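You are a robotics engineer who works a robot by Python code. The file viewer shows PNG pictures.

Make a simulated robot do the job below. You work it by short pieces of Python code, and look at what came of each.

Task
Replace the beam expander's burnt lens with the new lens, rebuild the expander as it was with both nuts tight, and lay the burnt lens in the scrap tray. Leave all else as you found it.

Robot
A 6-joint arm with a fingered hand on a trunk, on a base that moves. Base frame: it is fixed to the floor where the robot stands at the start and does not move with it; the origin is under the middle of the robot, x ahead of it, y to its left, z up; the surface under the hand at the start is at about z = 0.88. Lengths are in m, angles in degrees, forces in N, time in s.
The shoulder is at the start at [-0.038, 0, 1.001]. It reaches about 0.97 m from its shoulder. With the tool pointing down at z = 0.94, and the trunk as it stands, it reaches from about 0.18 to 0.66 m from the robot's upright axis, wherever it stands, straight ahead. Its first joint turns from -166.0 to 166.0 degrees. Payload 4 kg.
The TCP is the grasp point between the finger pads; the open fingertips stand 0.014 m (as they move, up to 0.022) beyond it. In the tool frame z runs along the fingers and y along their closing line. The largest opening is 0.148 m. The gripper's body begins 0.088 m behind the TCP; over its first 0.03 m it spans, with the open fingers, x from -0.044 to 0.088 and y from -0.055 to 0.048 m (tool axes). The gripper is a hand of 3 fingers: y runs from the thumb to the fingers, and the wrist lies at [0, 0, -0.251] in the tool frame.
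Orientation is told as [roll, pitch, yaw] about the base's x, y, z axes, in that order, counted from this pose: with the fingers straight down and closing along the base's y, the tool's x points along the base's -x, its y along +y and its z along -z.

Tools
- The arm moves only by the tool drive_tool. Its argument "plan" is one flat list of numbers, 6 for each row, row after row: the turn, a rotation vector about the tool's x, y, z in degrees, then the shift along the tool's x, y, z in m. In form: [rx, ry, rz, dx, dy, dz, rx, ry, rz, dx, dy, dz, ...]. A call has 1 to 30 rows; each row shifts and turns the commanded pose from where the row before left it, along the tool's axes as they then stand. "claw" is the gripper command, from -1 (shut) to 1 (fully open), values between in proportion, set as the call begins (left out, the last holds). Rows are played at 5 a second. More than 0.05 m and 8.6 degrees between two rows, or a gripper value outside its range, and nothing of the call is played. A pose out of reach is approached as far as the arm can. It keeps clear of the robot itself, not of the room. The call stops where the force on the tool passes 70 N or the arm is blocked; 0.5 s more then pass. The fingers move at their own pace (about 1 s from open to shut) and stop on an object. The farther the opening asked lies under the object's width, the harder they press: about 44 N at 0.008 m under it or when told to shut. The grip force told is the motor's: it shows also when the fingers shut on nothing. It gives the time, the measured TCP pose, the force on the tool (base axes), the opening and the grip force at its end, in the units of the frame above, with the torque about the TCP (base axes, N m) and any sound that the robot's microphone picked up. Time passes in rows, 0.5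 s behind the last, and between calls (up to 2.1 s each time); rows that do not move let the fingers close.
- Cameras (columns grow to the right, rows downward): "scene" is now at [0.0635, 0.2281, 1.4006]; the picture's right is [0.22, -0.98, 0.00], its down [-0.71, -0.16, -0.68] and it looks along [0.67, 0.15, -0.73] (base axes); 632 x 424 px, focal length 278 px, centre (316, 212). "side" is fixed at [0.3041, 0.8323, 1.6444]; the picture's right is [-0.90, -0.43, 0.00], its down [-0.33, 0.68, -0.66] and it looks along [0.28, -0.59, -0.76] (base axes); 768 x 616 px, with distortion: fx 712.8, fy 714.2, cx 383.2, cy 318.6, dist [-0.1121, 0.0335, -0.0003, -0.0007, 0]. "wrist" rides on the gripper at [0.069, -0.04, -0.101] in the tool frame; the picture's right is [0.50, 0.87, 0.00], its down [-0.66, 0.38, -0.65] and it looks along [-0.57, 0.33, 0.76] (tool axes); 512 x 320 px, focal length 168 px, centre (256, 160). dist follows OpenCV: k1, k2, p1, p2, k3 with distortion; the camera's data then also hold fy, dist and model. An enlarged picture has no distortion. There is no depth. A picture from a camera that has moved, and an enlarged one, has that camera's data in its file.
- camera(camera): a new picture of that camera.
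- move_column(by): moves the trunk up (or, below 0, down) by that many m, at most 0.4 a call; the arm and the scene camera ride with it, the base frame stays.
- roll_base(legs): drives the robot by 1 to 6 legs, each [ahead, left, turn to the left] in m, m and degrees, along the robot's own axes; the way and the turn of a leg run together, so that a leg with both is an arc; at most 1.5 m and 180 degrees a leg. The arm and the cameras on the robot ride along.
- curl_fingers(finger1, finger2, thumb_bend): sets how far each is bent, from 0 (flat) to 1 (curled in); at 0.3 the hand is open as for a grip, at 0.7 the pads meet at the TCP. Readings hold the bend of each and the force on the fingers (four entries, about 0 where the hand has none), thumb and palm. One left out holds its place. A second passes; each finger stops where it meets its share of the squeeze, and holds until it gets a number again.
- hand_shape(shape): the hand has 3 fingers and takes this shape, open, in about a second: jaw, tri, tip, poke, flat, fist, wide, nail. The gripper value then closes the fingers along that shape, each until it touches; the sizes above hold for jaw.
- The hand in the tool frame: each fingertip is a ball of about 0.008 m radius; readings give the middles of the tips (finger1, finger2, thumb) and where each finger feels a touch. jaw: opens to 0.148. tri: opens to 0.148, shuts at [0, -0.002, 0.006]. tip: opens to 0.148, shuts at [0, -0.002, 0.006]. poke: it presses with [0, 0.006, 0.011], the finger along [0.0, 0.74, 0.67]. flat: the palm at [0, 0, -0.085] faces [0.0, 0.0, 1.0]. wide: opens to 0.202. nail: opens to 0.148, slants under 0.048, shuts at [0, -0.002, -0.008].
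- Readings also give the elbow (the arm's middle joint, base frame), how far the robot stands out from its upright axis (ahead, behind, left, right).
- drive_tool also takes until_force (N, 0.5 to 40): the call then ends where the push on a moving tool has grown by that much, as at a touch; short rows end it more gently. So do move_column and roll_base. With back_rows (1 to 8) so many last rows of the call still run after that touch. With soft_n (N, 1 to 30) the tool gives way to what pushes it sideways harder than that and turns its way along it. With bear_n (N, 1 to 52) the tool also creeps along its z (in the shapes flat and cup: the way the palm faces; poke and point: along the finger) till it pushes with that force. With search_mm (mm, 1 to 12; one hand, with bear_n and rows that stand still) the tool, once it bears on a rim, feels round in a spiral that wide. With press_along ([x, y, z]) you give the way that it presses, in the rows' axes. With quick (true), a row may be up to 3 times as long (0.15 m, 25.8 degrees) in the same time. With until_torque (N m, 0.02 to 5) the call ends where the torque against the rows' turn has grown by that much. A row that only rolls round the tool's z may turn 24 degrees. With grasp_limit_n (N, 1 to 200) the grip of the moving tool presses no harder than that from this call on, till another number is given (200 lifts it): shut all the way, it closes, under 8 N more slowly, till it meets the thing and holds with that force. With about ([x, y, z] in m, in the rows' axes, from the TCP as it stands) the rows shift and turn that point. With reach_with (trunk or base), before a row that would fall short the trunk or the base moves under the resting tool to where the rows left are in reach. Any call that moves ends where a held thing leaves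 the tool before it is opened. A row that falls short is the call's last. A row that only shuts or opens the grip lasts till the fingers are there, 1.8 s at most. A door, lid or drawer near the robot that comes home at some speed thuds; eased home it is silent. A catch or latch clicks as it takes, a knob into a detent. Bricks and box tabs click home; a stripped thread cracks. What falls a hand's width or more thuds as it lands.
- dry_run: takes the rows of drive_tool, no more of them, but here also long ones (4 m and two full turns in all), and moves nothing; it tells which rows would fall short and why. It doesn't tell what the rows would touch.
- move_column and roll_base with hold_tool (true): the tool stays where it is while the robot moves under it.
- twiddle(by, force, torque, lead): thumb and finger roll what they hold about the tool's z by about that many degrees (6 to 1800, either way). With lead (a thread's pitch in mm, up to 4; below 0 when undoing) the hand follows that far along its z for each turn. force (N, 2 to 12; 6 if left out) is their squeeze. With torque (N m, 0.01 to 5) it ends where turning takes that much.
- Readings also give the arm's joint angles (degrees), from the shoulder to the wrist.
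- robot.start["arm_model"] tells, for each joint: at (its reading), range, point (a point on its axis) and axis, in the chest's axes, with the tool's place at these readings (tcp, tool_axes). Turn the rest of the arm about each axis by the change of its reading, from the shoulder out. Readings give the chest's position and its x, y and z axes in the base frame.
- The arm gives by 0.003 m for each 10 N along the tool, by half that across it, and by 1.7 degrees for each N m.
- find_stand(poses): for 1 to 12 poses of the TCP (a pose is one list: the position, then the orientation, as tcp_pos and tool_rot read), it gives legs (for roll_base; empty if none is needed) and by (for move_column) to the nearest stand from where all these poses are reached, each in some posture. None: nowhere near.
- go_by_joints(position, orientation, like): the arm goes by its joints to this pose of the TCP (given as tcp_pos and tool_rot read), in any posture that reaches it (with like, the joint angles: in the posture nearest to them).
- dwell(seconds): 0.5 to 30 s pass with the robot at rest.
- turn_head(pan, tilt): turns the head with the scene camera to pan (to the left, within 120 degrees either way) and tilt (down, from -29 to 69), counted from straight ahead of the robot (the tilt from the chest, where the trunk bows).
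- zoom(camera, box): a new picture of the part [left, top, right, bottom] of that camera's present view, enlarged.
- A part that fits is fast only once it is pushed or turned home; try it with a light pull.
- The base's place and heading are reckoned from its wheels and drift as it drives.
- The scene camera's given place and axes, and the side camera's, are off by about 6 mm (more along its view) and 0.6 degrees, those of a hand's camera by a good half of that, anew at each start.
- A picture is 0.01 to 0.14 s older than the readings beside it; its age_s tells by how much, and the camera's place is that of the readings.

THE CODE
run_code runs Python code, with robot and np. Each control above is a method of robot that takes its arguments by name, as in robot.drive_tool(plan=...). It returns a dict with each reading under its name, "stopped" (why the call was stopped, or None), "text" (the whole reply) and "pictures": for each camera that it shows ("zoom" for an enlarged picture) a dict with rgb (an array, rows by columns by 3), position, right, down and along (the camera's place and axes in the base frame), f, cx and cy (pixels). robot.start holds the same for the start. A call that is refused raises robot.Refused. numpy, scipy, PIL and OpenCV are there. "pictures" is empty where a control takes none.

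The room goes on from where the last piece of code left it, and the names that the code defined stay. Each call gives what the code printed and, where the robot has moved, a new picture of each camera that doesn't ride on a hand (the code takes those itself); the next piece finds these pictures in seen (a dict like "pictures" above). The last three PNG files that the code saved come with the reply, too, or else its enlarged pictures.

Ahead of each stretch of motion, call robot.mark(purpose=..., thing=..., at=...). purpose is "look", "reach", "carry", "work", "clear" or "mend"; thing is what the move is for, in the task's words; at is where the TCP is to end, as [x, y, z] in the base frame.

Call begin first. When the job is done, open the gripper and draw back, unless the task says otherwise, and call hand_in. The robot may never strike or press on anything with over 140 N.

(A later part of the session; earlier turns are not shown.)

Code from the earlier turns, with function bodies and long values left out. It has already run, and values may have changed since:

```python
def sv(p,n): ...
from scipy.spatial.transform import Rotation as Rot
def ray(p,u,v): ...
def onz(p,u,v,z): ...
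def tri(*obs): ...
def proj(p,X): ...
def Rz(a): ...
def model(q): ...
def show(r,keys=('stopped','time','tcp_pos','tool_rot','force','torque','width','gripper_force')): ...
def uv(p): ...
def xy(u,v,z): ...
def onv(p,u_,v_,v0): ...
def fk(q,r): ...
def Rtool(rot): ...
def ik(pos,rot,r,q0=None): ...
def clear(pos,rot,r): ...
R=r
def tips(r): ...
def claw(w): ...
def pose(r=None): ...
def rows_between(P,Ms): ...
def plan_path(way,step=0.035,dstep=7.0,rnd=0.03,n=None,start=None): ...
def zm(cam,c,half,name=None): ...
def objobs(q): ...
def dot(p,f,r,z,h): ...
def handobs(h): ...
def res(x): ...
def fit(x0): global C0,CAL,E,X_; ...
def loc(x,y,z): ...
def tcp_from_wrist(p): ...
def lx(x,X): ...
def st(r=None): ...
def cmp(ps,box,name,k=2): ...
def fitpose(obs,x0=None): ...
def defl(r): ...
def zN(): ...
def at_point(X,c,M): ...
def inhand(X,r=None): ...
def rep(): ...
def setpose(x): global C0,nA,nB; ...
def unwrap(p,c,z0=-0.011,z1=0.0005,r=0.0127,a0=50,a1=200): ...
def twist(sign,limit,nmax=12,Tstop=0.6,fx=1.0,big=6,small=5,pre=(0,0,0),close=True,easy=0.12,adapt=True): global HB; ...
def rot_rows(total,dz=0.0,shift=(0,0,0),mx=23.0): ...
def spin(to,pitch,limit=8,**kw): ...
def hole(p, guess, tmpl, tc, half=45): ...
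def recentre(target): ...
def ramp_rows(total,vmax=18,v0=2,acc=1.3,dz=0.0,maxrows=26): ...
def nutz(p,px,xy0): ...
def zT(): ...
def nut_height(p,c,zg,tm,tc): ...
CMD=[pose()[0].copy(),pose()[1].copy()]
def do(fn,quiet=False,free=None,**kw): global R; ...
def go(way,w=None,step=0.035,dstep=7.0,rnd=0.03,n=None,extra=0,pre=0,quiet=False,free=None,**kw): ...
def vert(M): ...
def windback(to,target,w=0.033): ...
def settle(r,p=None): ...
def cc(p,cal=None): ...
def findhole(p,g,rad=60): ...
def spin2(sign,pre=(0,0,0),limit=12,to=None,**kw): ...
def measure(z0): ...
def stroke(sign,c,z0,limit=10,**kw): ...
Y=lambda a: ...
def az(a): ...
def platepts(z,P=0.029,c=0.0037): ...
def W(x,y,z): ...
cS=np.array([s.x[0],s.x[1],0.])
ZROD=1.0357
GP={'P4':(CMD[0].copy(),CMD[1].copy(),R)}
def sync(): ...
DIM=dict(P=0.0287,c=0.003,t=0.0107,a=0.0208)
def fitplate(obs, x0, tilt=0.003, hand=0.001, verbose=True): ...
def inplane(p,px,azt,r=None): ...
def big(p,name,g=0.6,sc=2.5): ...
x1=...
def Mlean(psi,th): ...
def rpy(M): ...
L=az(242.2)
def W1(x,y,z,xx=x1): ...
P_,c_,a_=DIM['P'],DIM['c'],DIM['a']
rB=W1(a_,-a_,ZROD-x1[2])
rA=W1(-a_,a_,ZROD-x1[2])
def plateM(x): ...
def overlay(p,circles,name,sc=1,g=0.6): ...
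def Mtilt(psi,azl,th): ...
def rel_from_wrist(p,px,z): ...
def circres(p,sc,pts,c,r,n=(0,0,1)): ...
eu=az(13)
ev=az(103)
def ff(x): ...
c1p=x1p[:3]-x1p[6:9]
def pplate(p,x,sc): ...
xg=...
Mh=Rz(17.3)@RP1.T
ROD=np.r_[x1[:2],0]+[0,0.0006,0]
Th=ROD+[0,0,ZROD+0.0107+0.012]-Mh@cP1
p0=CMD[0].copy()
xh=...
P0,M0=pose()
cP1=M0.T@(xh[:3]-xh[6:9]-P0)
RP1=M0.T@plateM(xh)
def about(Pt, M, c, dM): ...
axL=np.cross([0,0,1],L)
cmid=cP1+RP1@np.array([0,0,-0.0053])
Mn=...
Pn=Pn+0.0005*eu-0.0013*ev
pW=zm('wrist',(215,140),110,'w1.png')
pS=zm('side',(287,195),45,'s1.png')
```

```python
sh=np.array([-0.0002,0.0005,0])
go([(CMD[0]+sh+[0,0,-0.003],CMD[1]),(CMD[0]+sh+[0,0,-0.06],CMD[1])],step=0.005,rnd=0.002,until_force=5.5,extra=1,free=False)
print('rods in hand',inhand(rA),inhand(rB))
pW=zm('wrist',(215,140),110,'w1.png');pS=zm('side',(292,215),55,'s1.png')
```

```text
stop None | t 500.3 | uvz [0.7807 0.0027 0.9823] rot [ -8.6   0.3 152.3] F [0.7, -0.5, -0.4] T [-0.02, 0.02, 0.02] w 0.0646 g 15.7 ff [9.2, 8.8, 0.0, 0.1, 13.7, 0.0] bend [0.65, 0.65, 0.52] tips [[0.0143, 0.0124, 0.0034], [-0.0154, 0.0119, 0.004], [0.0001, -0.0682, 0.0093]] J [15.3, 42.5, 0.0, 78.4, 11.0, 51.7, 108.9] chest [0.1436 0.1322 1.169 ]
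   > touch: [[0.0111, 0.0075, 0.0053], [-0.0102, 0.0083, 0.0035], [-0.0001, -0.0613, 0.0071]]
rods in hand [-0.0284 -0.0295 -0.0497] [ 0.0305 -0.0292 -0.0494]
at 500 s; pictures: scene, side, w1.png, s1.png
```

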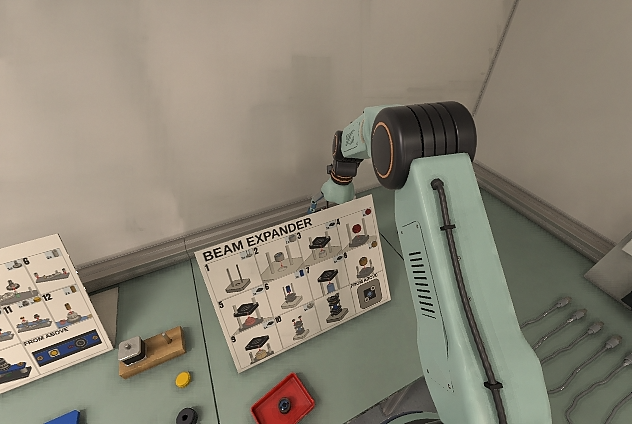

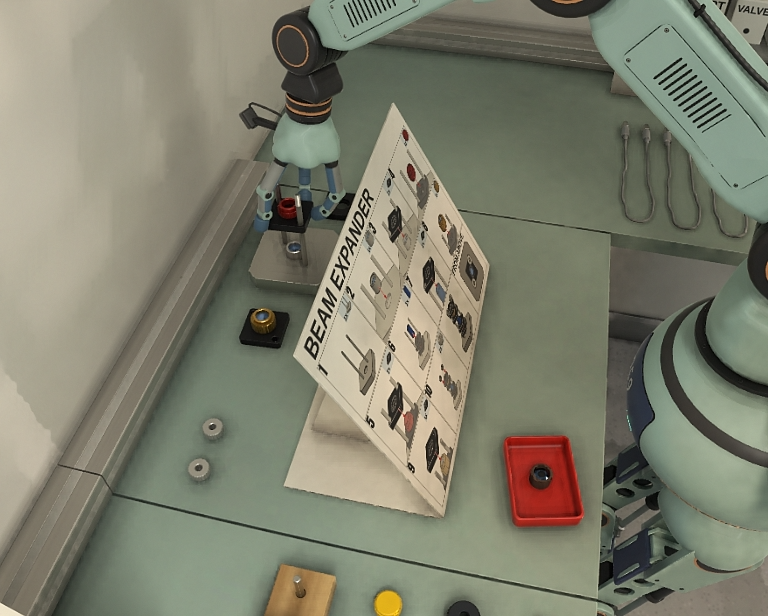

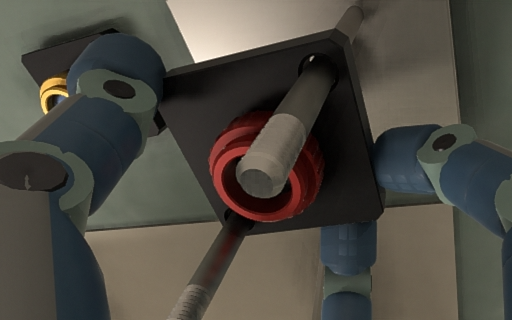

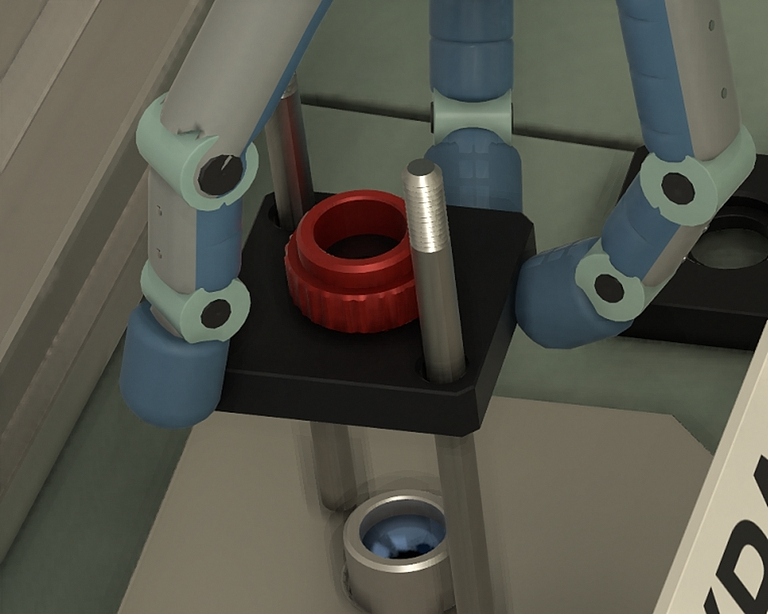

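```python
Pn,Mn=about(CMD[0],CMD[1],cmid,Rot.from_rotvec(np.radians(2.3)*axL).as_matrix())
P1_=Pn.copy();P1_[2]=0.958;P2_=Pn.copy();P2_[2]=0.930
go([(P1_,Mn),(P2_,Mn)],step=0.005,rnd=0.003,until_force=3.5,free=False)
print('rods in hand',inhand(rA),inhand(rB))
if not R['stopped']:
    go([(CMD[0]+[0,0,-0.0095],CMD[1])],step=0.0015,until_force=3,free=False)
print(uv(tips(R)[0]),uv(tips(R)[1]),uv(tips(R)[2]),'plate top',uv(pose()[0]+pose()[1]@cP1))
pW=zm('wrist',(215,140),110,'w1.png');pS=zm('side',(297,245),45,'s1.png')
```

```text
stop None | t 503.6 | uvz [0.7813 0.0017 0.93  ] rot [-10.6   0.4 152.4] F [-0.3, 0.0, -1.6] T [-0.01, 0.04, 0.03] w 0.0645 g 15.9 ff [8.8, 8.6, 0.1, 0.0, 13.4, 0.0] bend [0.65, 0.65, 0.52] tips [[0.0143, 0.0124, 0.0034], [-0.0154, 0.0119, 0.004], [0.0004, -0.0659, 0.0099]] J [16.0, 46.6, 0.0, 80.4, 15.1, 45.1, 104.4] chest [0.1436 0.1322 1.169 ]
   > touch: [[0.0105, 0.0075, 0.0049], [-0.0108, 0.0076, 0.0036], [-0.0003, -0.062, 0.007]]
rods in hand [-0.029  -0.0413 -0.1   ] [ 0.0299 -0.0409 -0.0996]
stop stopped in row 6: the force on the tool changed by as much as was asked; the commanded pose now lies on the row's line, as far along as the tool got | t 505.4 | uvz [0.7809 0.0018 0.9249] rot [-10.6   0.4 152.5] F [-1.8, -0.8, -2.1] T [-0.06, 0.03, 0.05] w 0.0643 g 14.9 ff [8.8, 8.6, 0.0, 0.0, 13.2, 0.1] bend [0.65, 0.65, 0.52] tips [[0.0143, 0.0124, 0.0034], [-0.0154, 0.0119, 0.004], [-0.0002, -0.0659, 0.0111]] J [16.0, 47.1, 0.0, 80.4, 15.1, 44.6, 104.2] chest [0.1434 0.1322 1.1689]
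   > touch: [[0.0117, 0.0087, 0.0048], [-0.0118, 0.0076, 0.0048], [0.0, -0.0618, 0.0064]]
   > stopped in row 6: the force on the tool changed by as much as was asked; the commanded pose now lies on the row's line, as far along as the tool got
[ 0.7843 -0.0163  0.9194] [0.7621 0.0034 0.9187] [0.8241 0.0527 0.9261] plate top [0.7956 0.0191 0.9271]
at 505 s; pictures: scene, side, w1.png, s1.png
```

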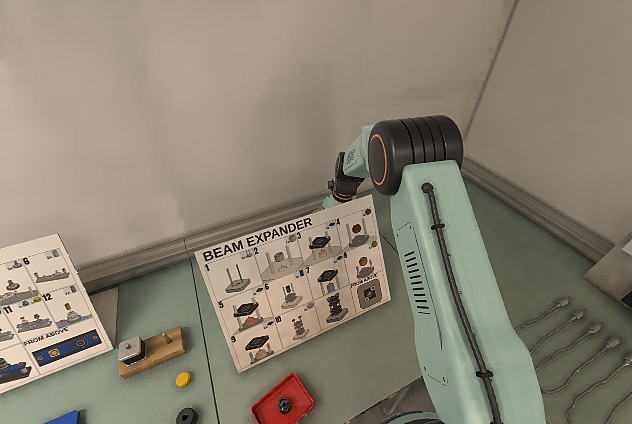

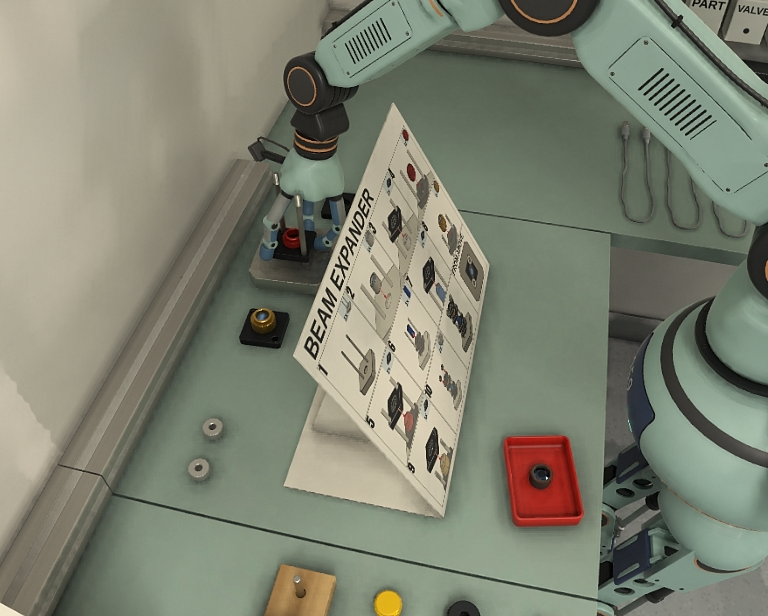

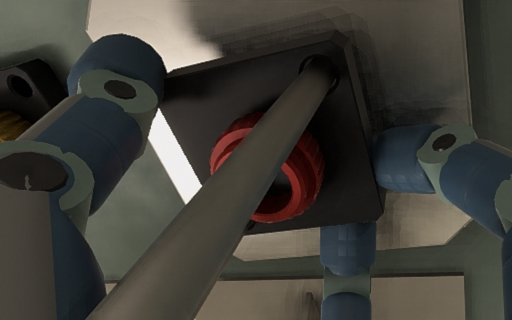

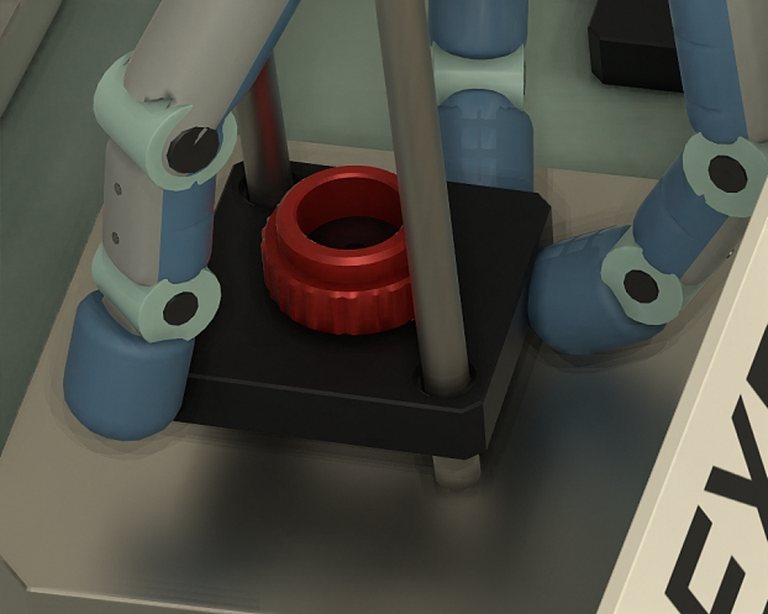

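```python
Pn,Mn=about(CMD[0],CMD[1],cmid,Rot.from_rotvec(np.radians(-0.6)*axL).as_matrix())
go([(Pn+[-0.0006,-0.0003,-0.0025],Mn)],n=4,until_force=5,free=False)
print(uv(tips(R)[0]),uv(tips(R)[1]),uv(tips(R)[2]),'plate top',uv(pose()[0]+pose()[1]@cP1),'rods in hand',inhand(rA),inhand(rB))
pS=zm('side',(297,245),45,'s0.png')
robot.mark(purpose='clear',thing='lowest plate with the red ring',at=list(CMD[0]+[0,0,0.13]))
do('curl_fingers',finger1=0.625,finger2=0.625,thumb_bend=0.3)
print(uv(tips(R)[0]),uv(tips(R)[1]),uv(tips(R)[2]))
pS=zm('side',(297,245),45,'s1.png');pS2=zm('side',(292,238),40,'s2.png');big(pS2,'s2.png',0.7,1)
```

```text
stop None | t 506.5 | uvz [0.7815 0.002  0.9239] rot [-10.1   0.6 152.4] F [-0.2, 0.3, 0.2] T [-0.03, -0.01, 0.0] w 0.0643 g 15.9 ff [9.0, 8.6, 0.0, 0.1, 13.7, 0.1] bend [0.65, 0.65, 0.52] tips [[0.0143, 0.0124, 0.0034], [-0.0154, 0.0119, 0.004], [-0.0002, -0.066, 0.0099]] J [15.8, 47.2, 0.0, 80.3, 14.4, 44.5, 104.8] chest [0.1434 0.1322 1.169 ]
   > touch: [[0.0111, 0.0084, 0.0045], [-0.0128, 0.0079, 0.0044], [0.0004, -0.0612, 0.0067]]
[ 0.7848 -0.0161  0.9185] [0.7627 0.0036 0.9177] [0.8247 0.0529 0.9258] plate top [0.7962 0.0193 0.9259] rods in hand [-0.0285 -0.0413 -0.1065] [ 0.0303 -0.0408 -0.106 ]
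stop None | t 507.5 | uvz [0.7811 0.0022 0.923 ] rot [-10.1   0.5 152.4] F [-0.8, -0.4, 0.1] T [0.04, 0.0, 0.05] w 0.0862 g 0.0 ff [0.1, 0.0, 0.0, 0.1, 0.1, 0.1] bend [0.62, 0.62, 0.3] tips [[0.02, 0.0118, 0.0061], [-0.0201, 0.0123, 0.0062], [-0.0004, -0.0884, 0.0038]] J [15.8, 47.3, 0.0, 80.4, 14.5, 44.5, 104.9] chest [0.1435 0.1322 1.169 ]
   > mean force: [-0.36, 0.1, 0.16]
[ 0.7895 -0.0189  0.9151] [0.7588 0.0069 0.9145] [0.8379 0.0691 0.9348]
at 508 s; pictures: scene, side, s0.png, s1.png, s2.png
```

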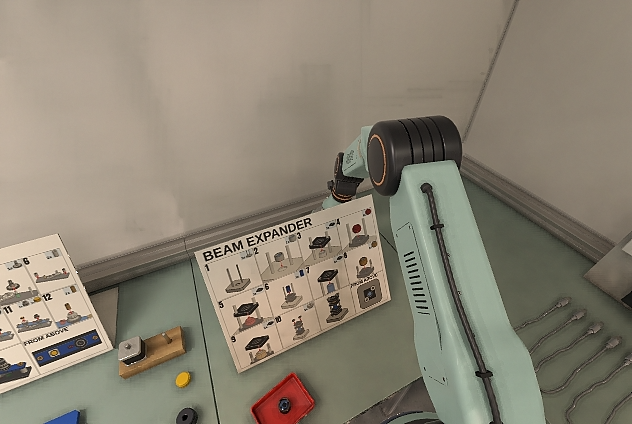

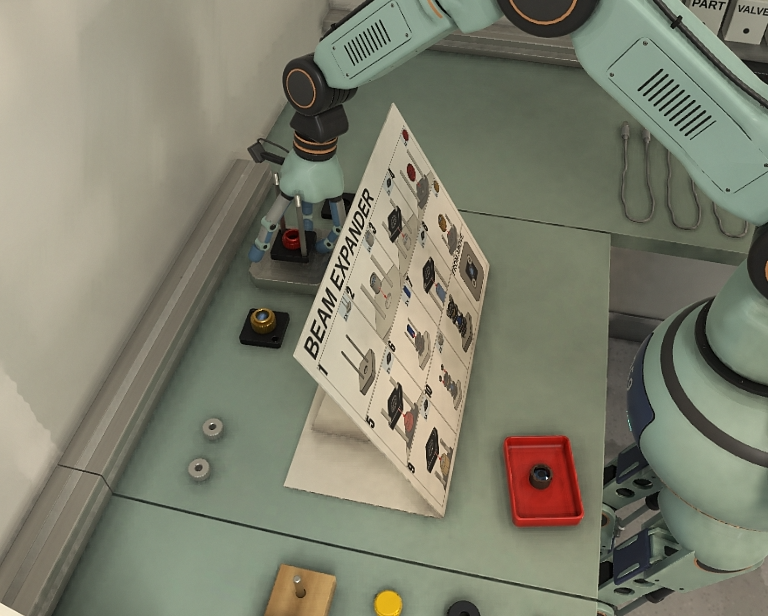

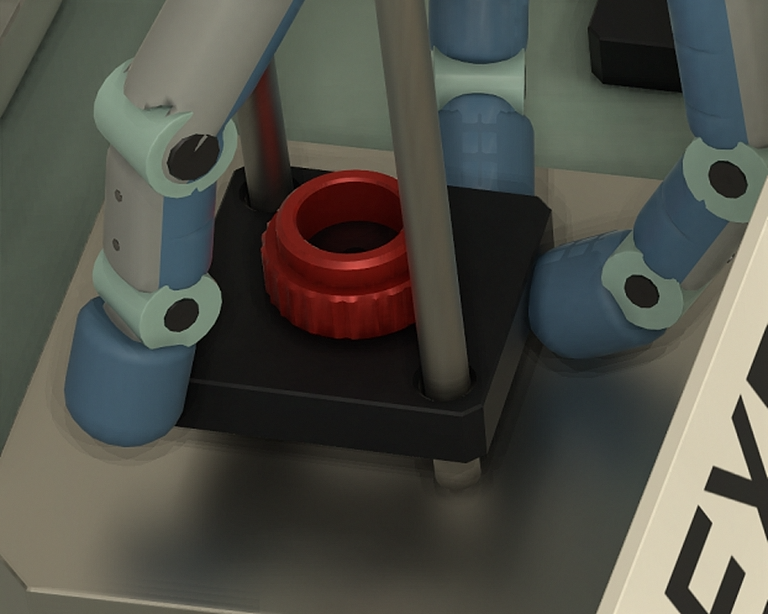

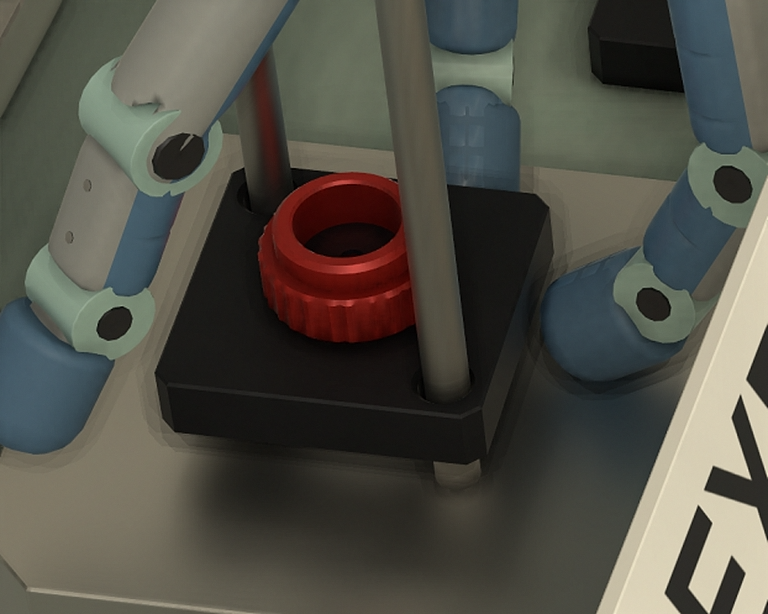

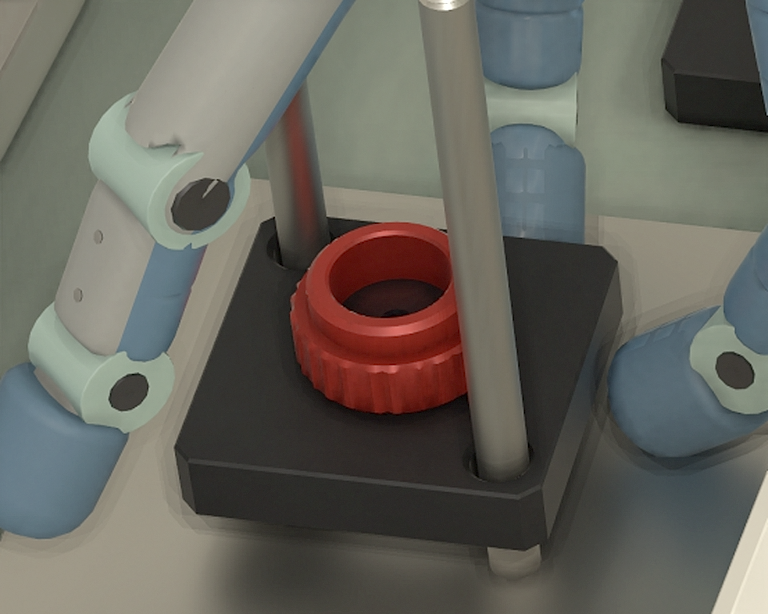

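```python
Pp,Mp2=GP['P2free'][:2]
robot.mark(purpose='reach',thing='second plate with the blue tube',at=list(Pp))
sync();p0=CMD[0].copy()
go([(p0+0.002*L+[0,0,0.02],CMD[1]),(p0+0.004*L+[0,0,0.135],Mlean(152.3,9)),(xy(0.755,-0.13,1.05),Mlean(152.3,3)),(Pp+[0,0,0.085],Y(152.2))],step=0.028,rnd=0.03,free=False)
sync()
go([(Pp+[0,0,0.025],Y(152.2))],step=0.012,w=0.09,pre=1,extra=1,grasp_limit_n=10,free=False)
print(uv(CMD[0]),rpy(CMD[1]))
pf=GP['P2free'][3]
x2p=fitplate([(pf,1,[((121,109),'(P-c,P,0)'),((129,96),'(P,P-c,0)'),((321,50),'(P,-P+c,0)'),((336,59),'(P-c,-P,0)'),((356,203),'(-P+c,-P,0)'),((349,211),'(-P,-P+c,0)'),((305,82),'(a,-a,0)')])],[Pp[0],Pp[1],0.891,17.3],hand=1e-5)
pW=zm('wrist',(254,130),100,'w1.png');big(pW,'w1.png',0.6,2.5);print(pplate(pW,x2p,2.5))
```

```text
stop None | t 511.8 | uvz [ 0.6845 -0.2448  0.9805] rot [ -0.2  -0.  152.3] F [0.6, 0.2, 0.3] T [0.02, -0.01, -0.02] w 0.0856 g 0.0 ff [0.0, 0.1, 0.1, 0.0, 0.0, 0.0] bend [0.62, 0.62, 0.3] tips [[0.02, 0.0111, 0.0064], [-0.0201, 0.0123, 0.0062], [-0.0001, -0.0863, 0.0047]] J [36.9, 48.1, 0.0, 68.5, 3.1, 60.2, 92.5] chest [0.1435 0.1321 1.169 ]
stop None | t 514.0 | uvz [ 0.6847 -0.2449  0.9199] rot [  0.2   0.2 152.2] F [-0.3, -0.1, 0.3] T [0.01, -0.03, -0.02] w 0.091 g 0.0 ff [0.0, 0.1, 0.0, 0.0, 0.0, 0.0] bend [0.46, 0.46, 0.46] tips [[0.0465, 0.0259, 0.0065], [-0.0462, 0.0268, 0.005], [0.0003, -0.0536, 0.0063]] J [36.4, 52.9, 0.0, 69.7, 2.7, 54.0, 93.0] chest [0.1435 0.1321 1.169 ]
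[ 0.6846 -0.2443  0.92  ] [  0.    0.  152.2]
plate [ 0.6833 -0.2448  0.8905] yaw 16.83 tilt [ 0.18 -0.23] hand off [0. 0. 0.] rms 1.67
[ 3.2 -1.3 -2.3  0.6 -0.8 -0.6 -3.  -1.9  1.   1.1 -1.3  1.2  3.4  1.4  1.1 -1.4  0.   0.   0. ]
{'(P-c,P,0)': [351.0, 299.0], '(P,P-c,0)': [363.0, 271.0], '(P,-P+c,0)': [774.0, 165.0], '(P-c,-P,0)': [804.0, 184.0], '(-P+c,-P,0)': [859.0, 522.0], '(-P,-P+c,0)': [841.0, 542.0], '(-P,P-c,0)': [516.0, 606.0], '(-P+c,P,0)': [491.0, 596.0], '(a,-a,0)': [746.0, 240.0], '(-a,a,0)': [529.0, 563.0]}
at 514 s; pictures: scene, side, w1.png
```

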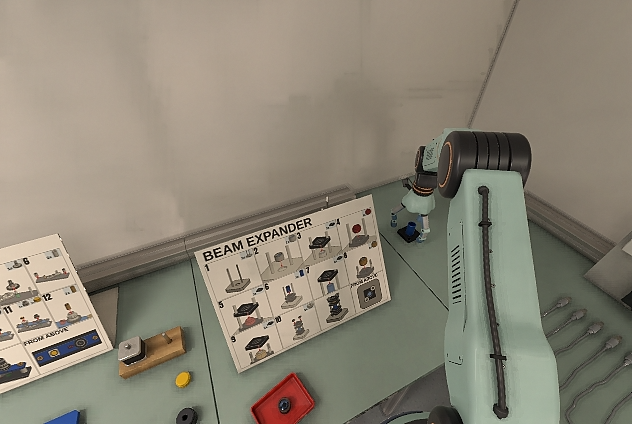

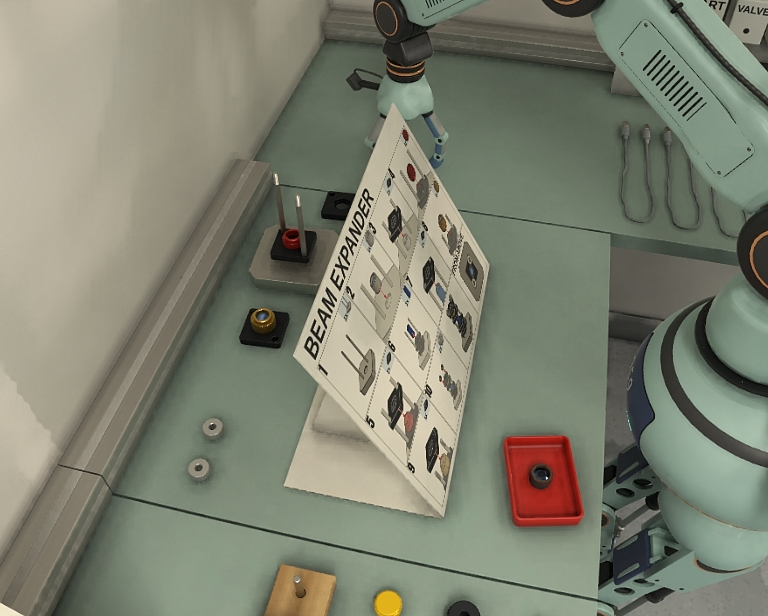

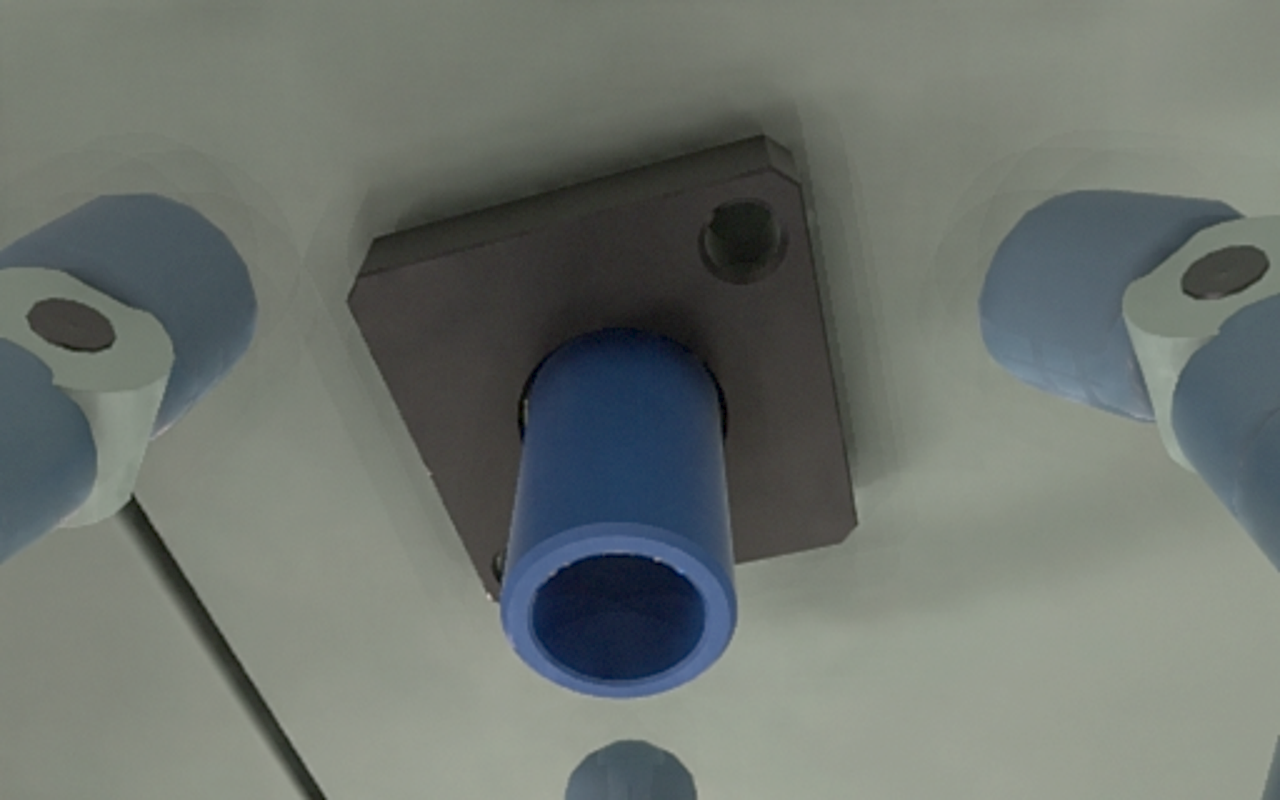

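```python
tg=np.r_[CMD[0][:2]+np.array([0.0001,0.0004]),0.8953]
go([(tg,Y(152.0))],step=0.008,until_force=3,free=False)
do('drive_tool',plan=[0.0]*6*5,claw=-1,free=False)
pW=zm('wrist',(254,150),100,'w0.png')
ok=min(R['finger forces'][0],R['finger forces'][1],R['finger forces'][4])>5
if ok:
    Pu,Mu=GP['P2up'][:2]
    robot.mark(purpose='carry',thing='second plate with the blue tube',at=list(GP['P2'][0]))
    p0=CMD[0].copy();Th=np.r_[GP['P2'][0][:2],1.0615]
    go([(p0+[0,0,0.08],CMD[1]),(xy(0.765,-0.14,1.06),Y(152.2)),(Th+[0,0,0.008],Y(152.4)),(Th,Y(152.4))],step=0.02,rnd=0.035,extra=1,free=False)
    print(uv(CMD[0]),rpy(CMD[1]))
pW=zm('wrist',(254,140),100,'w1.png');big(pW,'w1.png',0.6,2.5);pS=zm('side',(287,182),40,'s1.png');big(pS,'s1.png',0.65,1.5)
```

```text
stop None | t 515.7 | uvz [ 0.6844 -0.2451  0.8952] rot [  0.3   0.  151.7] F [0.1, 0.8, 0.1] T [0.0, 0.04, -0.01] w 0.0911 g 0.0 ff [0.1, 0.6, 0.0, 0.0, 0.0, 0.0] bend [0.46, 0.46, 0.46] tips [[0.0465, 0.0259, 0.0065], [-0.0462, 0.0268, 0.005], [0.0003, -0.0536, 0.0063]] J [36.3, 55.2, 0.0, 69.5, 2.7, 51.9, 93.4] chest [0.1435 0.1322 1.169 ]
   > touch: [-, [-0.0493, 0.0238, 0.0145], -]
stop None | t 517.4 | uvz [ 0.6841 -0.2449  0.8949] rot [  0.3   0.1 151.7] F [-0.2, -0.2, 1.0] T [-0.02, 0.03, 0.01] w 0.0653 g 10.7 ff [4.4, 5.2, 0.1, 0.0, 4.6, 0.1] bend [0.55, 0.54, 0.5] tips [[0.031, 0.0179, 0.006], [-0.032, 0.0189, 0.0061], [0.0003, -0.0442, 0.0056]] J [36.3, 55.2, 0.0, 69.6, 2.7, 51.8, 93.5] chest [0.1434 0.1322 1.169 ]
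   > mean force: [-0.08, -0.09, 0.75]
   > touch: [[0.0275, 0.0136, 0.0054], [-0.029, 0.0153, 0.007], [-0.0002, -0.0383, 0.0062]]
at 517 s; pictures: scene, side, w0.png, w1.png, s1.png
```

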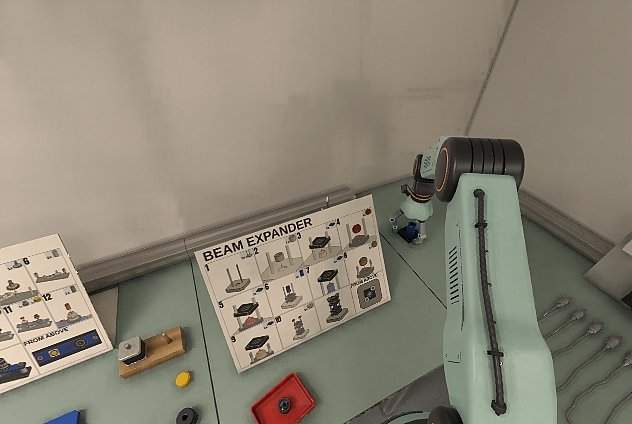

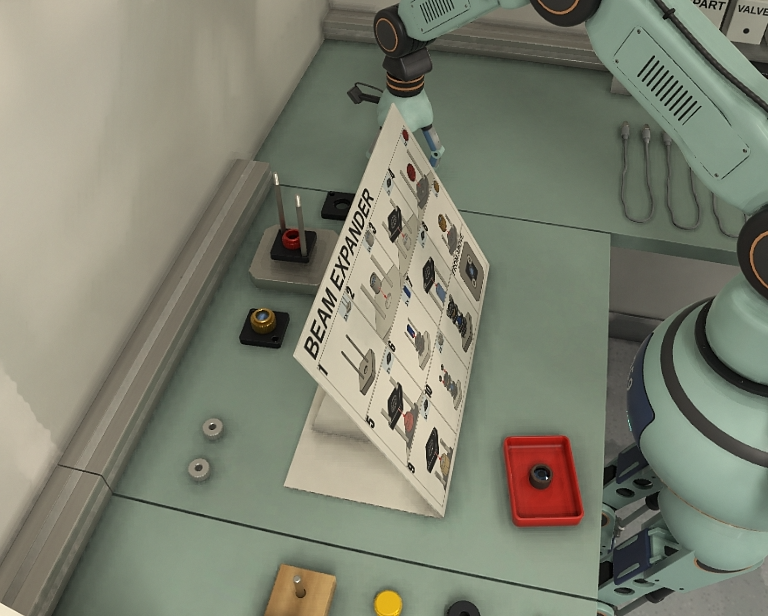

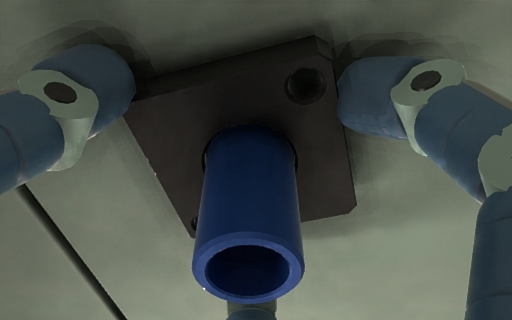

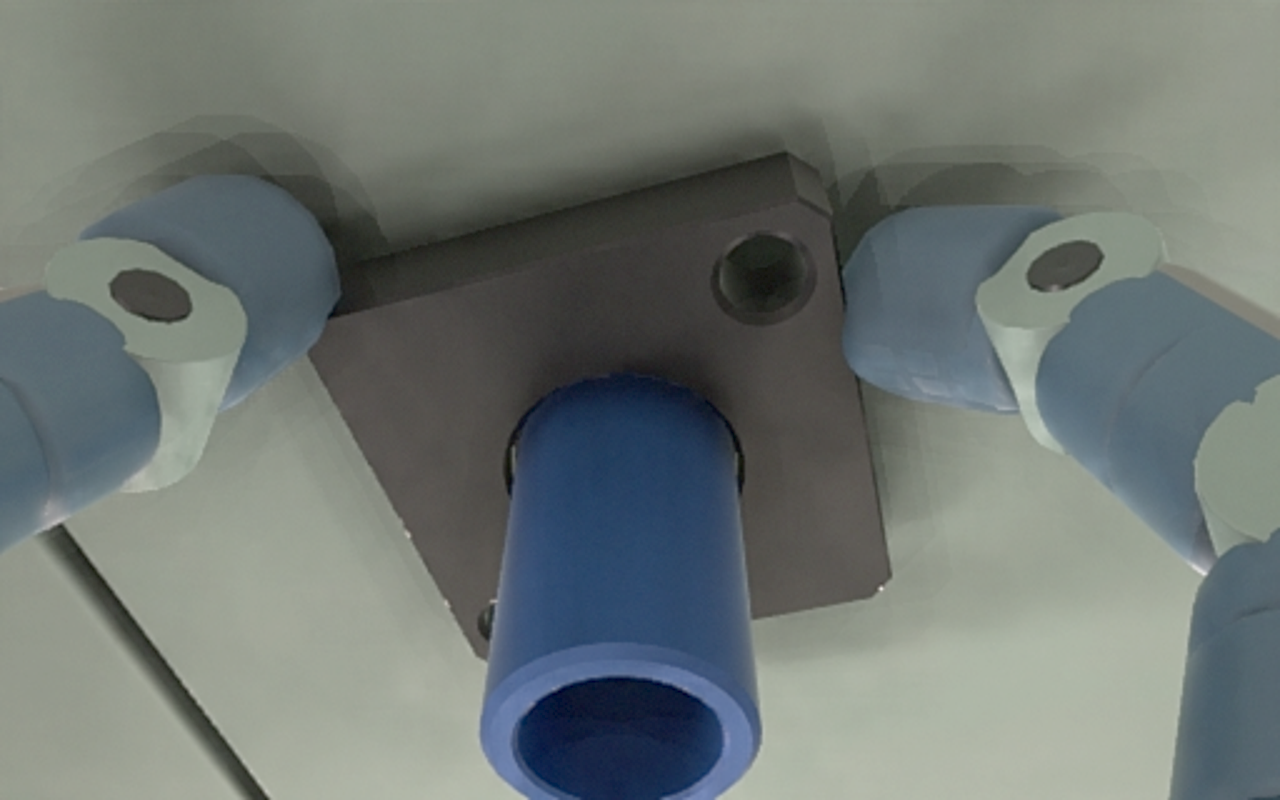

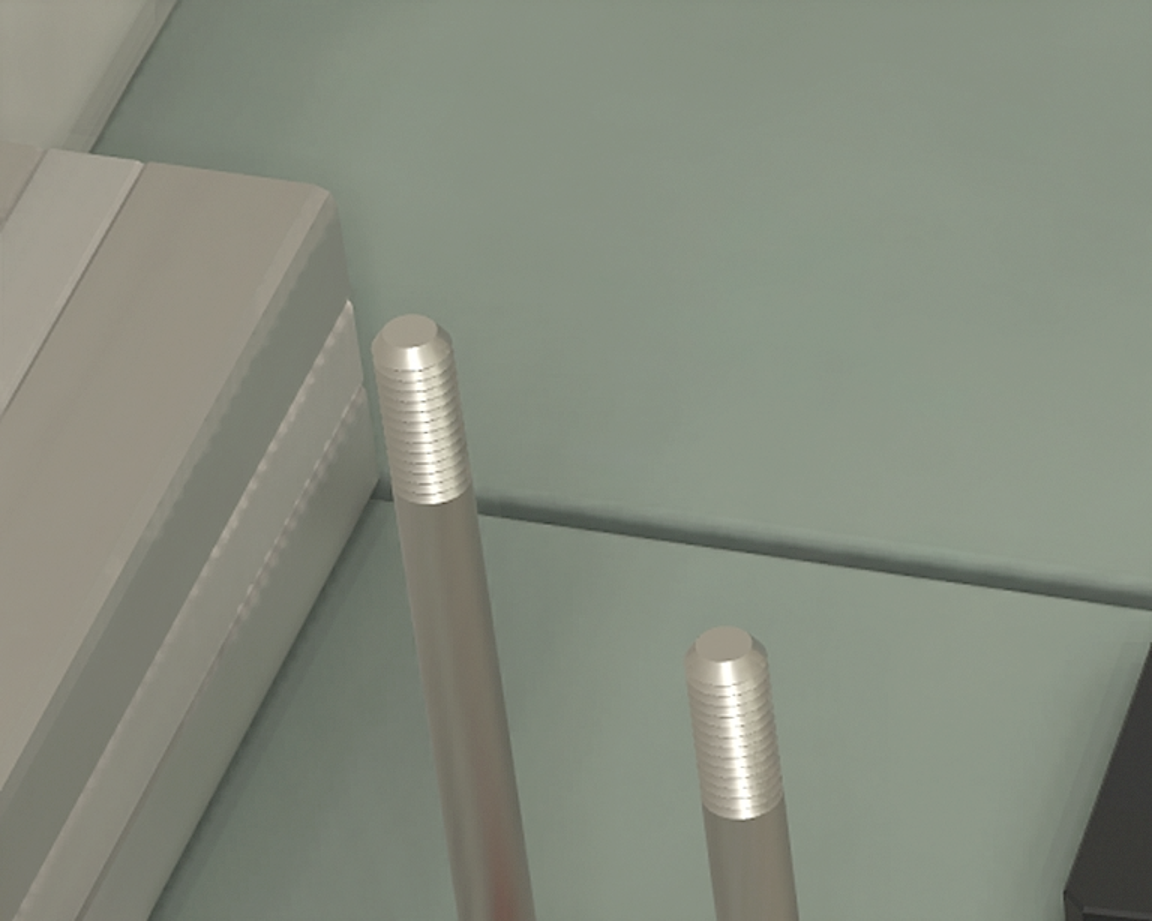

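```python
rA2=onz(cc(pS),724.5/1.5,644.5/1.5,ZROD);rB2=onz(cc(pS),410.5/1.5,331.5/1.5,ZROD);print(uv(rA2),uv(rB2),uv((rA2+rB2)/2),np.degrees(np.arctan2(*(rB2-rA2)[1::-1]))+45,np.linalg.norm(rB2-rA2))
robot.mark(purpose='carry',thing='second plate with the blue tube',at=list(GP['P2'][0]))
CMD[0],CMD[1]=pose()
p0=CMD[0].copy();Th=np.r_[GP['P2'][0][:2],1.0615]
go([(p0+[0,0,0.08],CMD[1]),(xy(0.765,-0.14,1.06),Y(152.2)),(Th+[0,0,0.008],Y(152.3)),(Th,Y(152.3))],step=0.02,rnd=0.035,pre=2,extra=1,free=False)
print(uv(CMD[0]),rpy(CMD[1]))
pW=zm('wrist',(254,140),100,'w1.png');big(pW,'w1.png',0.6,2.5);pS=zm('side',(287,182),40,'s1.png');big(pS,'s1.png',0.65,1.5)
```

```text
[0.7727 0.0381 1.0357] [ 0.8172 -0.0005  1.0357] [0.795  0.0188 1.0357] 17.04623786667495 0.058900938859850926
stop None | t 523.5 | uvz [0.7969 0.0199 1.0633] rot [  0.1  -0.5 152.2] F [0.6, -0.4, -1.1] T [-0.01, -0.03, 0.0] w 0.0647 g 10.5 ff [7.6, 7.7, 0.0, 0.1, 9.0, 0.0] bend [0.55, 0.55, 0.5] tips [[0.0308, 0.0174, 0.005], [-0.0324, 0.0188, 0.0055], [0.0003, -0.0442, 0.0056]] J [10.5, 42.3, 0.0, 63.7, 1.0, 70.3, 120.0] chest [0.1436 0.1322 1.169 ]
   > touch: [[0.027, 0.0139, 0.0046], [-0.0286, 0.0154, 0.0049], [-0.0002, -0.0372, 0.0069]]
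[0.7971 0.0197 1.0615] [  0.    0.  152.3]
at 524 s; pictures: scene, side, w1.png, s1.png
```

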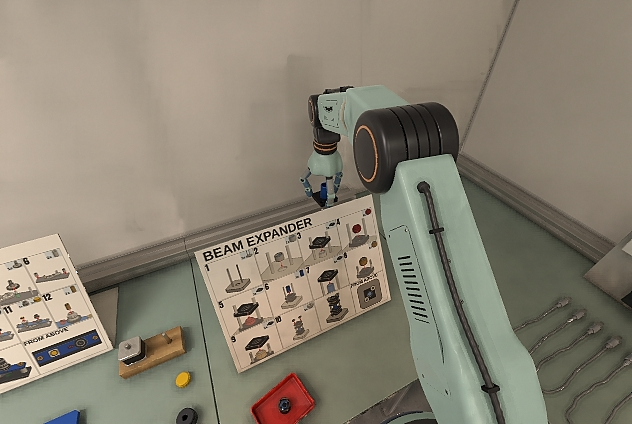

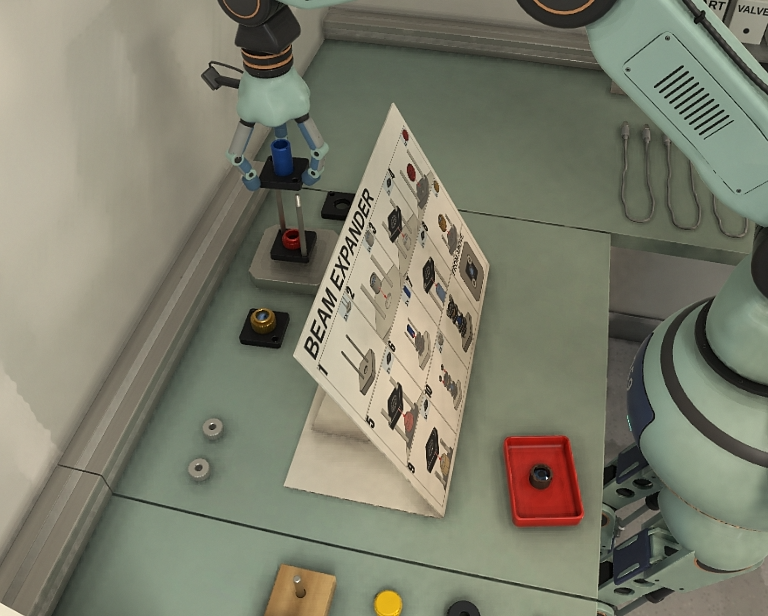

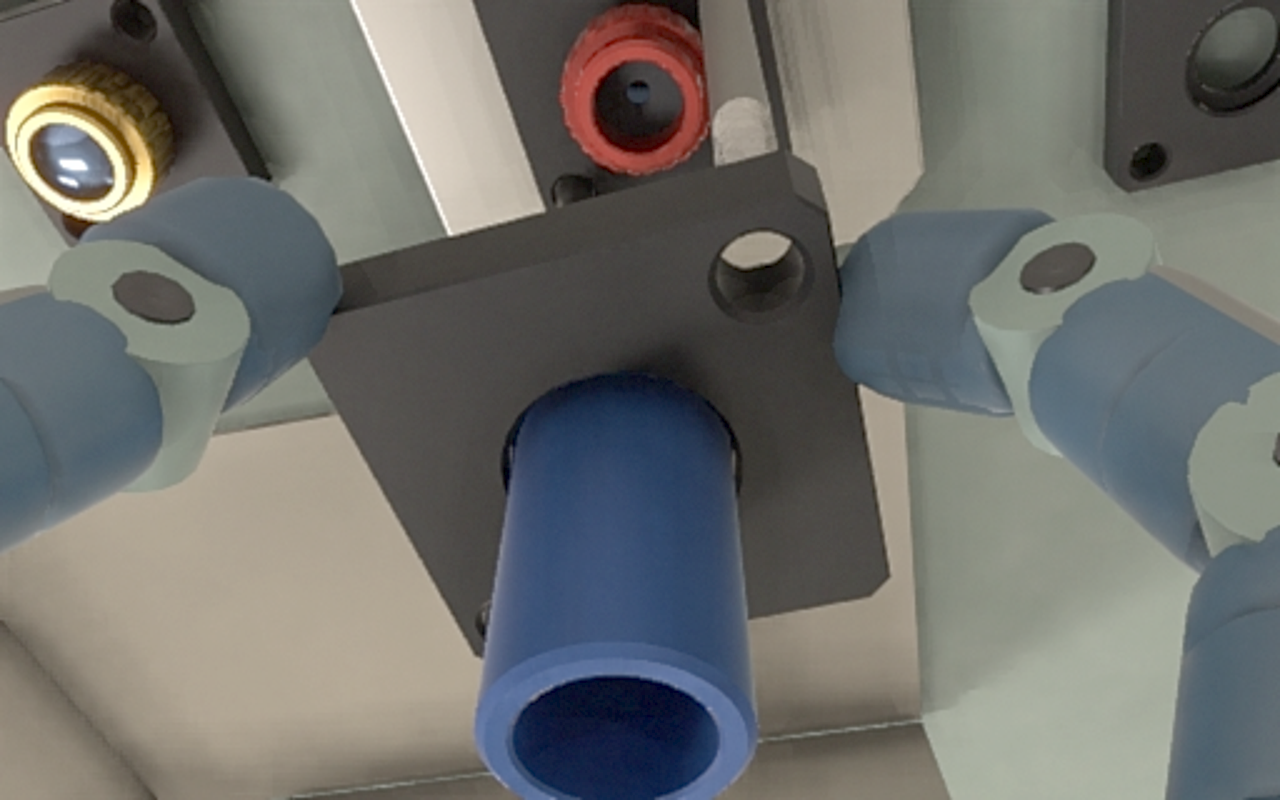

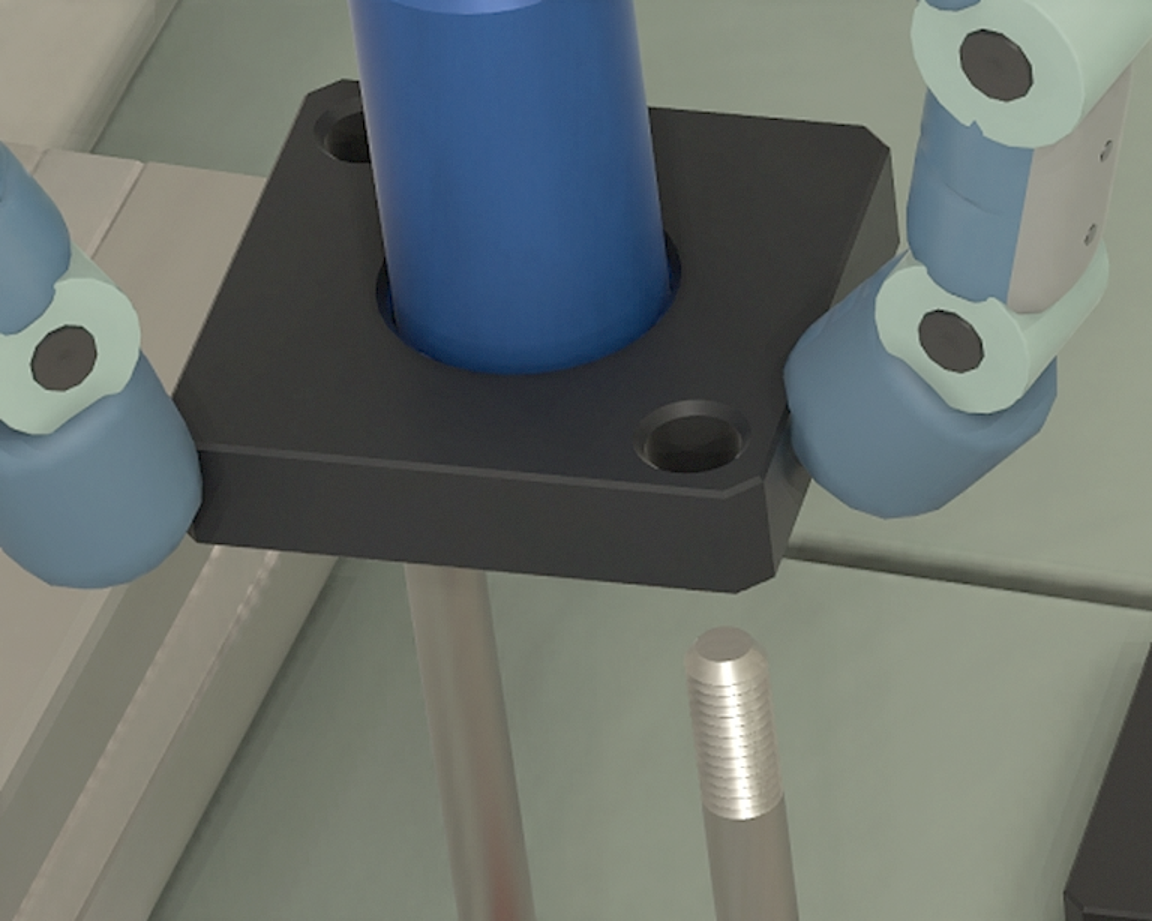

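```python
RC=(rA2+rB2)/2+np.array([0.0001,0.0002,0]);RY=17.2
def thread_pose(xh):
    P0,M0=pose();c=M0.T@(xh[:3]-xh[6:9]-P0);Rp=M0.T@plateM(xh);cm=c+Rp@np.array([0,0,-0.0053])
    dM=Rz(RY)@plateM(xh).T
    Pn,Mn=about(CMD[0],CMD[1],cm,dM)
    mid=xh[:3]+plateM(xh)@np.array([0,0,-0.0053]);d=np.r_[RC[:2]-mid[:2],0]
    print('shift u,v',d@eu,d@ev,'turn',np.degrees(Rot.from_matrix(dM).as_rotvec()),'in hand',c,'gap',xh[2]-0.0107-ZROD)
    return Pn+d,Mn,c,Rp
xh=fitplate([(pW,2.5,[((791,196),'(P,-P+c,0)'),((828,214),'(P-c,-P,0)'),((890,576),'(-P+c,-P,0)'),((871,596),'(-P,-P+c,0)'),((473,654),'(-P+c,P,0)'),((759,277),'(a,-a,0)'),((784,150),'(P,-P+c,-t)'),((817,170),'(P-c,-P,-t)')]),
 (pS,1.5,[((306,93),'(P,-P+c,0)'),((341,79),'(P-c,-P,0)'),((864,125),'(-P+c,-P,0)'),((890,148),'(-P,-P+c,0)'),((762,479),'(-P,P-c,0)'),((724,493),'(-P+c,P,0)'),((774,575),'(-P,P-c,-t)'),((736,593),'(-P+c,P,-t)'),((196,542),'(P-c,P,-t)'),((692,437),'(-a,a,0)')])],[cS[0],cS[1],1.06,17.3],tilt=0.02)
Pn,Mn,cP2,RP2=thread_pose(xh)
print(uv(R['tcp_pos']),uv(CMD[0]),uv(Pn),rpy(Mn))
```

```text
plate [0.7954 0.0198 1.0601] yaw 17.42 tilt [0.31 0.27] hand off [ 0.0001 -0.0003  0.0008] rms 0.98
[ 1.6 -1.8  0.2  0.2 -0.3  0.6 -1.2  0.7  0.8  0.3  0.5 -0.5 -0.8  0.7 -1.   0.3 -1.7  1.   0.7 -0.2  0.7  0.3 -0.9 -0.8  0.9  0.6 -0.1  2.8  0.3
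 -1.4 -0.5 -1.9  0.4 -1.8  0.1  1.6  0.3  0.2  0.1 -0.3  0.8]
shift u,v -0.0002132364231478954 -0.000939740780382655 turn [-0.3117 -0.2739 -0.2169] in hand [-0.0013  0.0009  0.0041] gap 0.013658933594305145
[0.7969 0.0199 1.0633] [0.7971 0.0197 1.0615] [0.7969 0.0188 1.0615] [  0.1479   0.3877 152.0836]
at 524 s; pictures: none, as the robot has not moved
```

```python
Mn=Rot.from_matrix(np.array([Mn,CMD[1]])).mean().as_matrix()
def rows_z(Pn,Mn,zs):
    PP=[CMD[0]]+[np.r_[Pn[:2],z] for z in zs];MM=[CMD[1]]+[Mn]*len(zs);return rows_between(np.array(PP),MM)
zc=CMD[0][2]
zs=list(zc-np.cumsum([0.002,0.004,0.004,0.0025,0.002,0.002,0.003]));zs+=list(np.linspace(zs[-1],zc-0.1015,18)[1:])
do('drive_tool',plan=rows_z(Pn,Mn,zs),until_force=6,free=False)
print('plate top',uv(pose()[0]+pose()[1]@cP2))
pW=zm('wrist',(254,140),100,'w1.png');pS=zm('side',(292,238),40,'s1.png');big(pS,'s1.png',0.7,1)
```

```text
stop None | t 528.8 | uvz [0.796  0.0191 0.9619] rot [ -0.2   0.  152.2] F [0.1, -0.2, -0.8] T [-0.01, -0.01, -0.02] w 0.0648 g 10.2 ff [7.7, 8.1, 0.0, 0.0, 9.5, 0.0] bend [0.56, 0.55, 0.5] tips [[0.0293, 0.0165, 0.0047], [-0.0318, 0.0182, 0.0055], [0.0003, -0.0442, 0.0056]] J [10.4, 48.4, 0.0, 69.8, 1.0, 57.7, 120.0] chest [0.1436 0.1322 1.169 ]
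   > touch: [[0.0272, 0.0132, 0.005], [-0.0285, 0.0143, 0.0053], [0.0002, -0.039, 0.0067]]
plate top [0.7944 0.0194 0.9579]
at 529 s; pictures: scene, side, w1.png, s1.png
```

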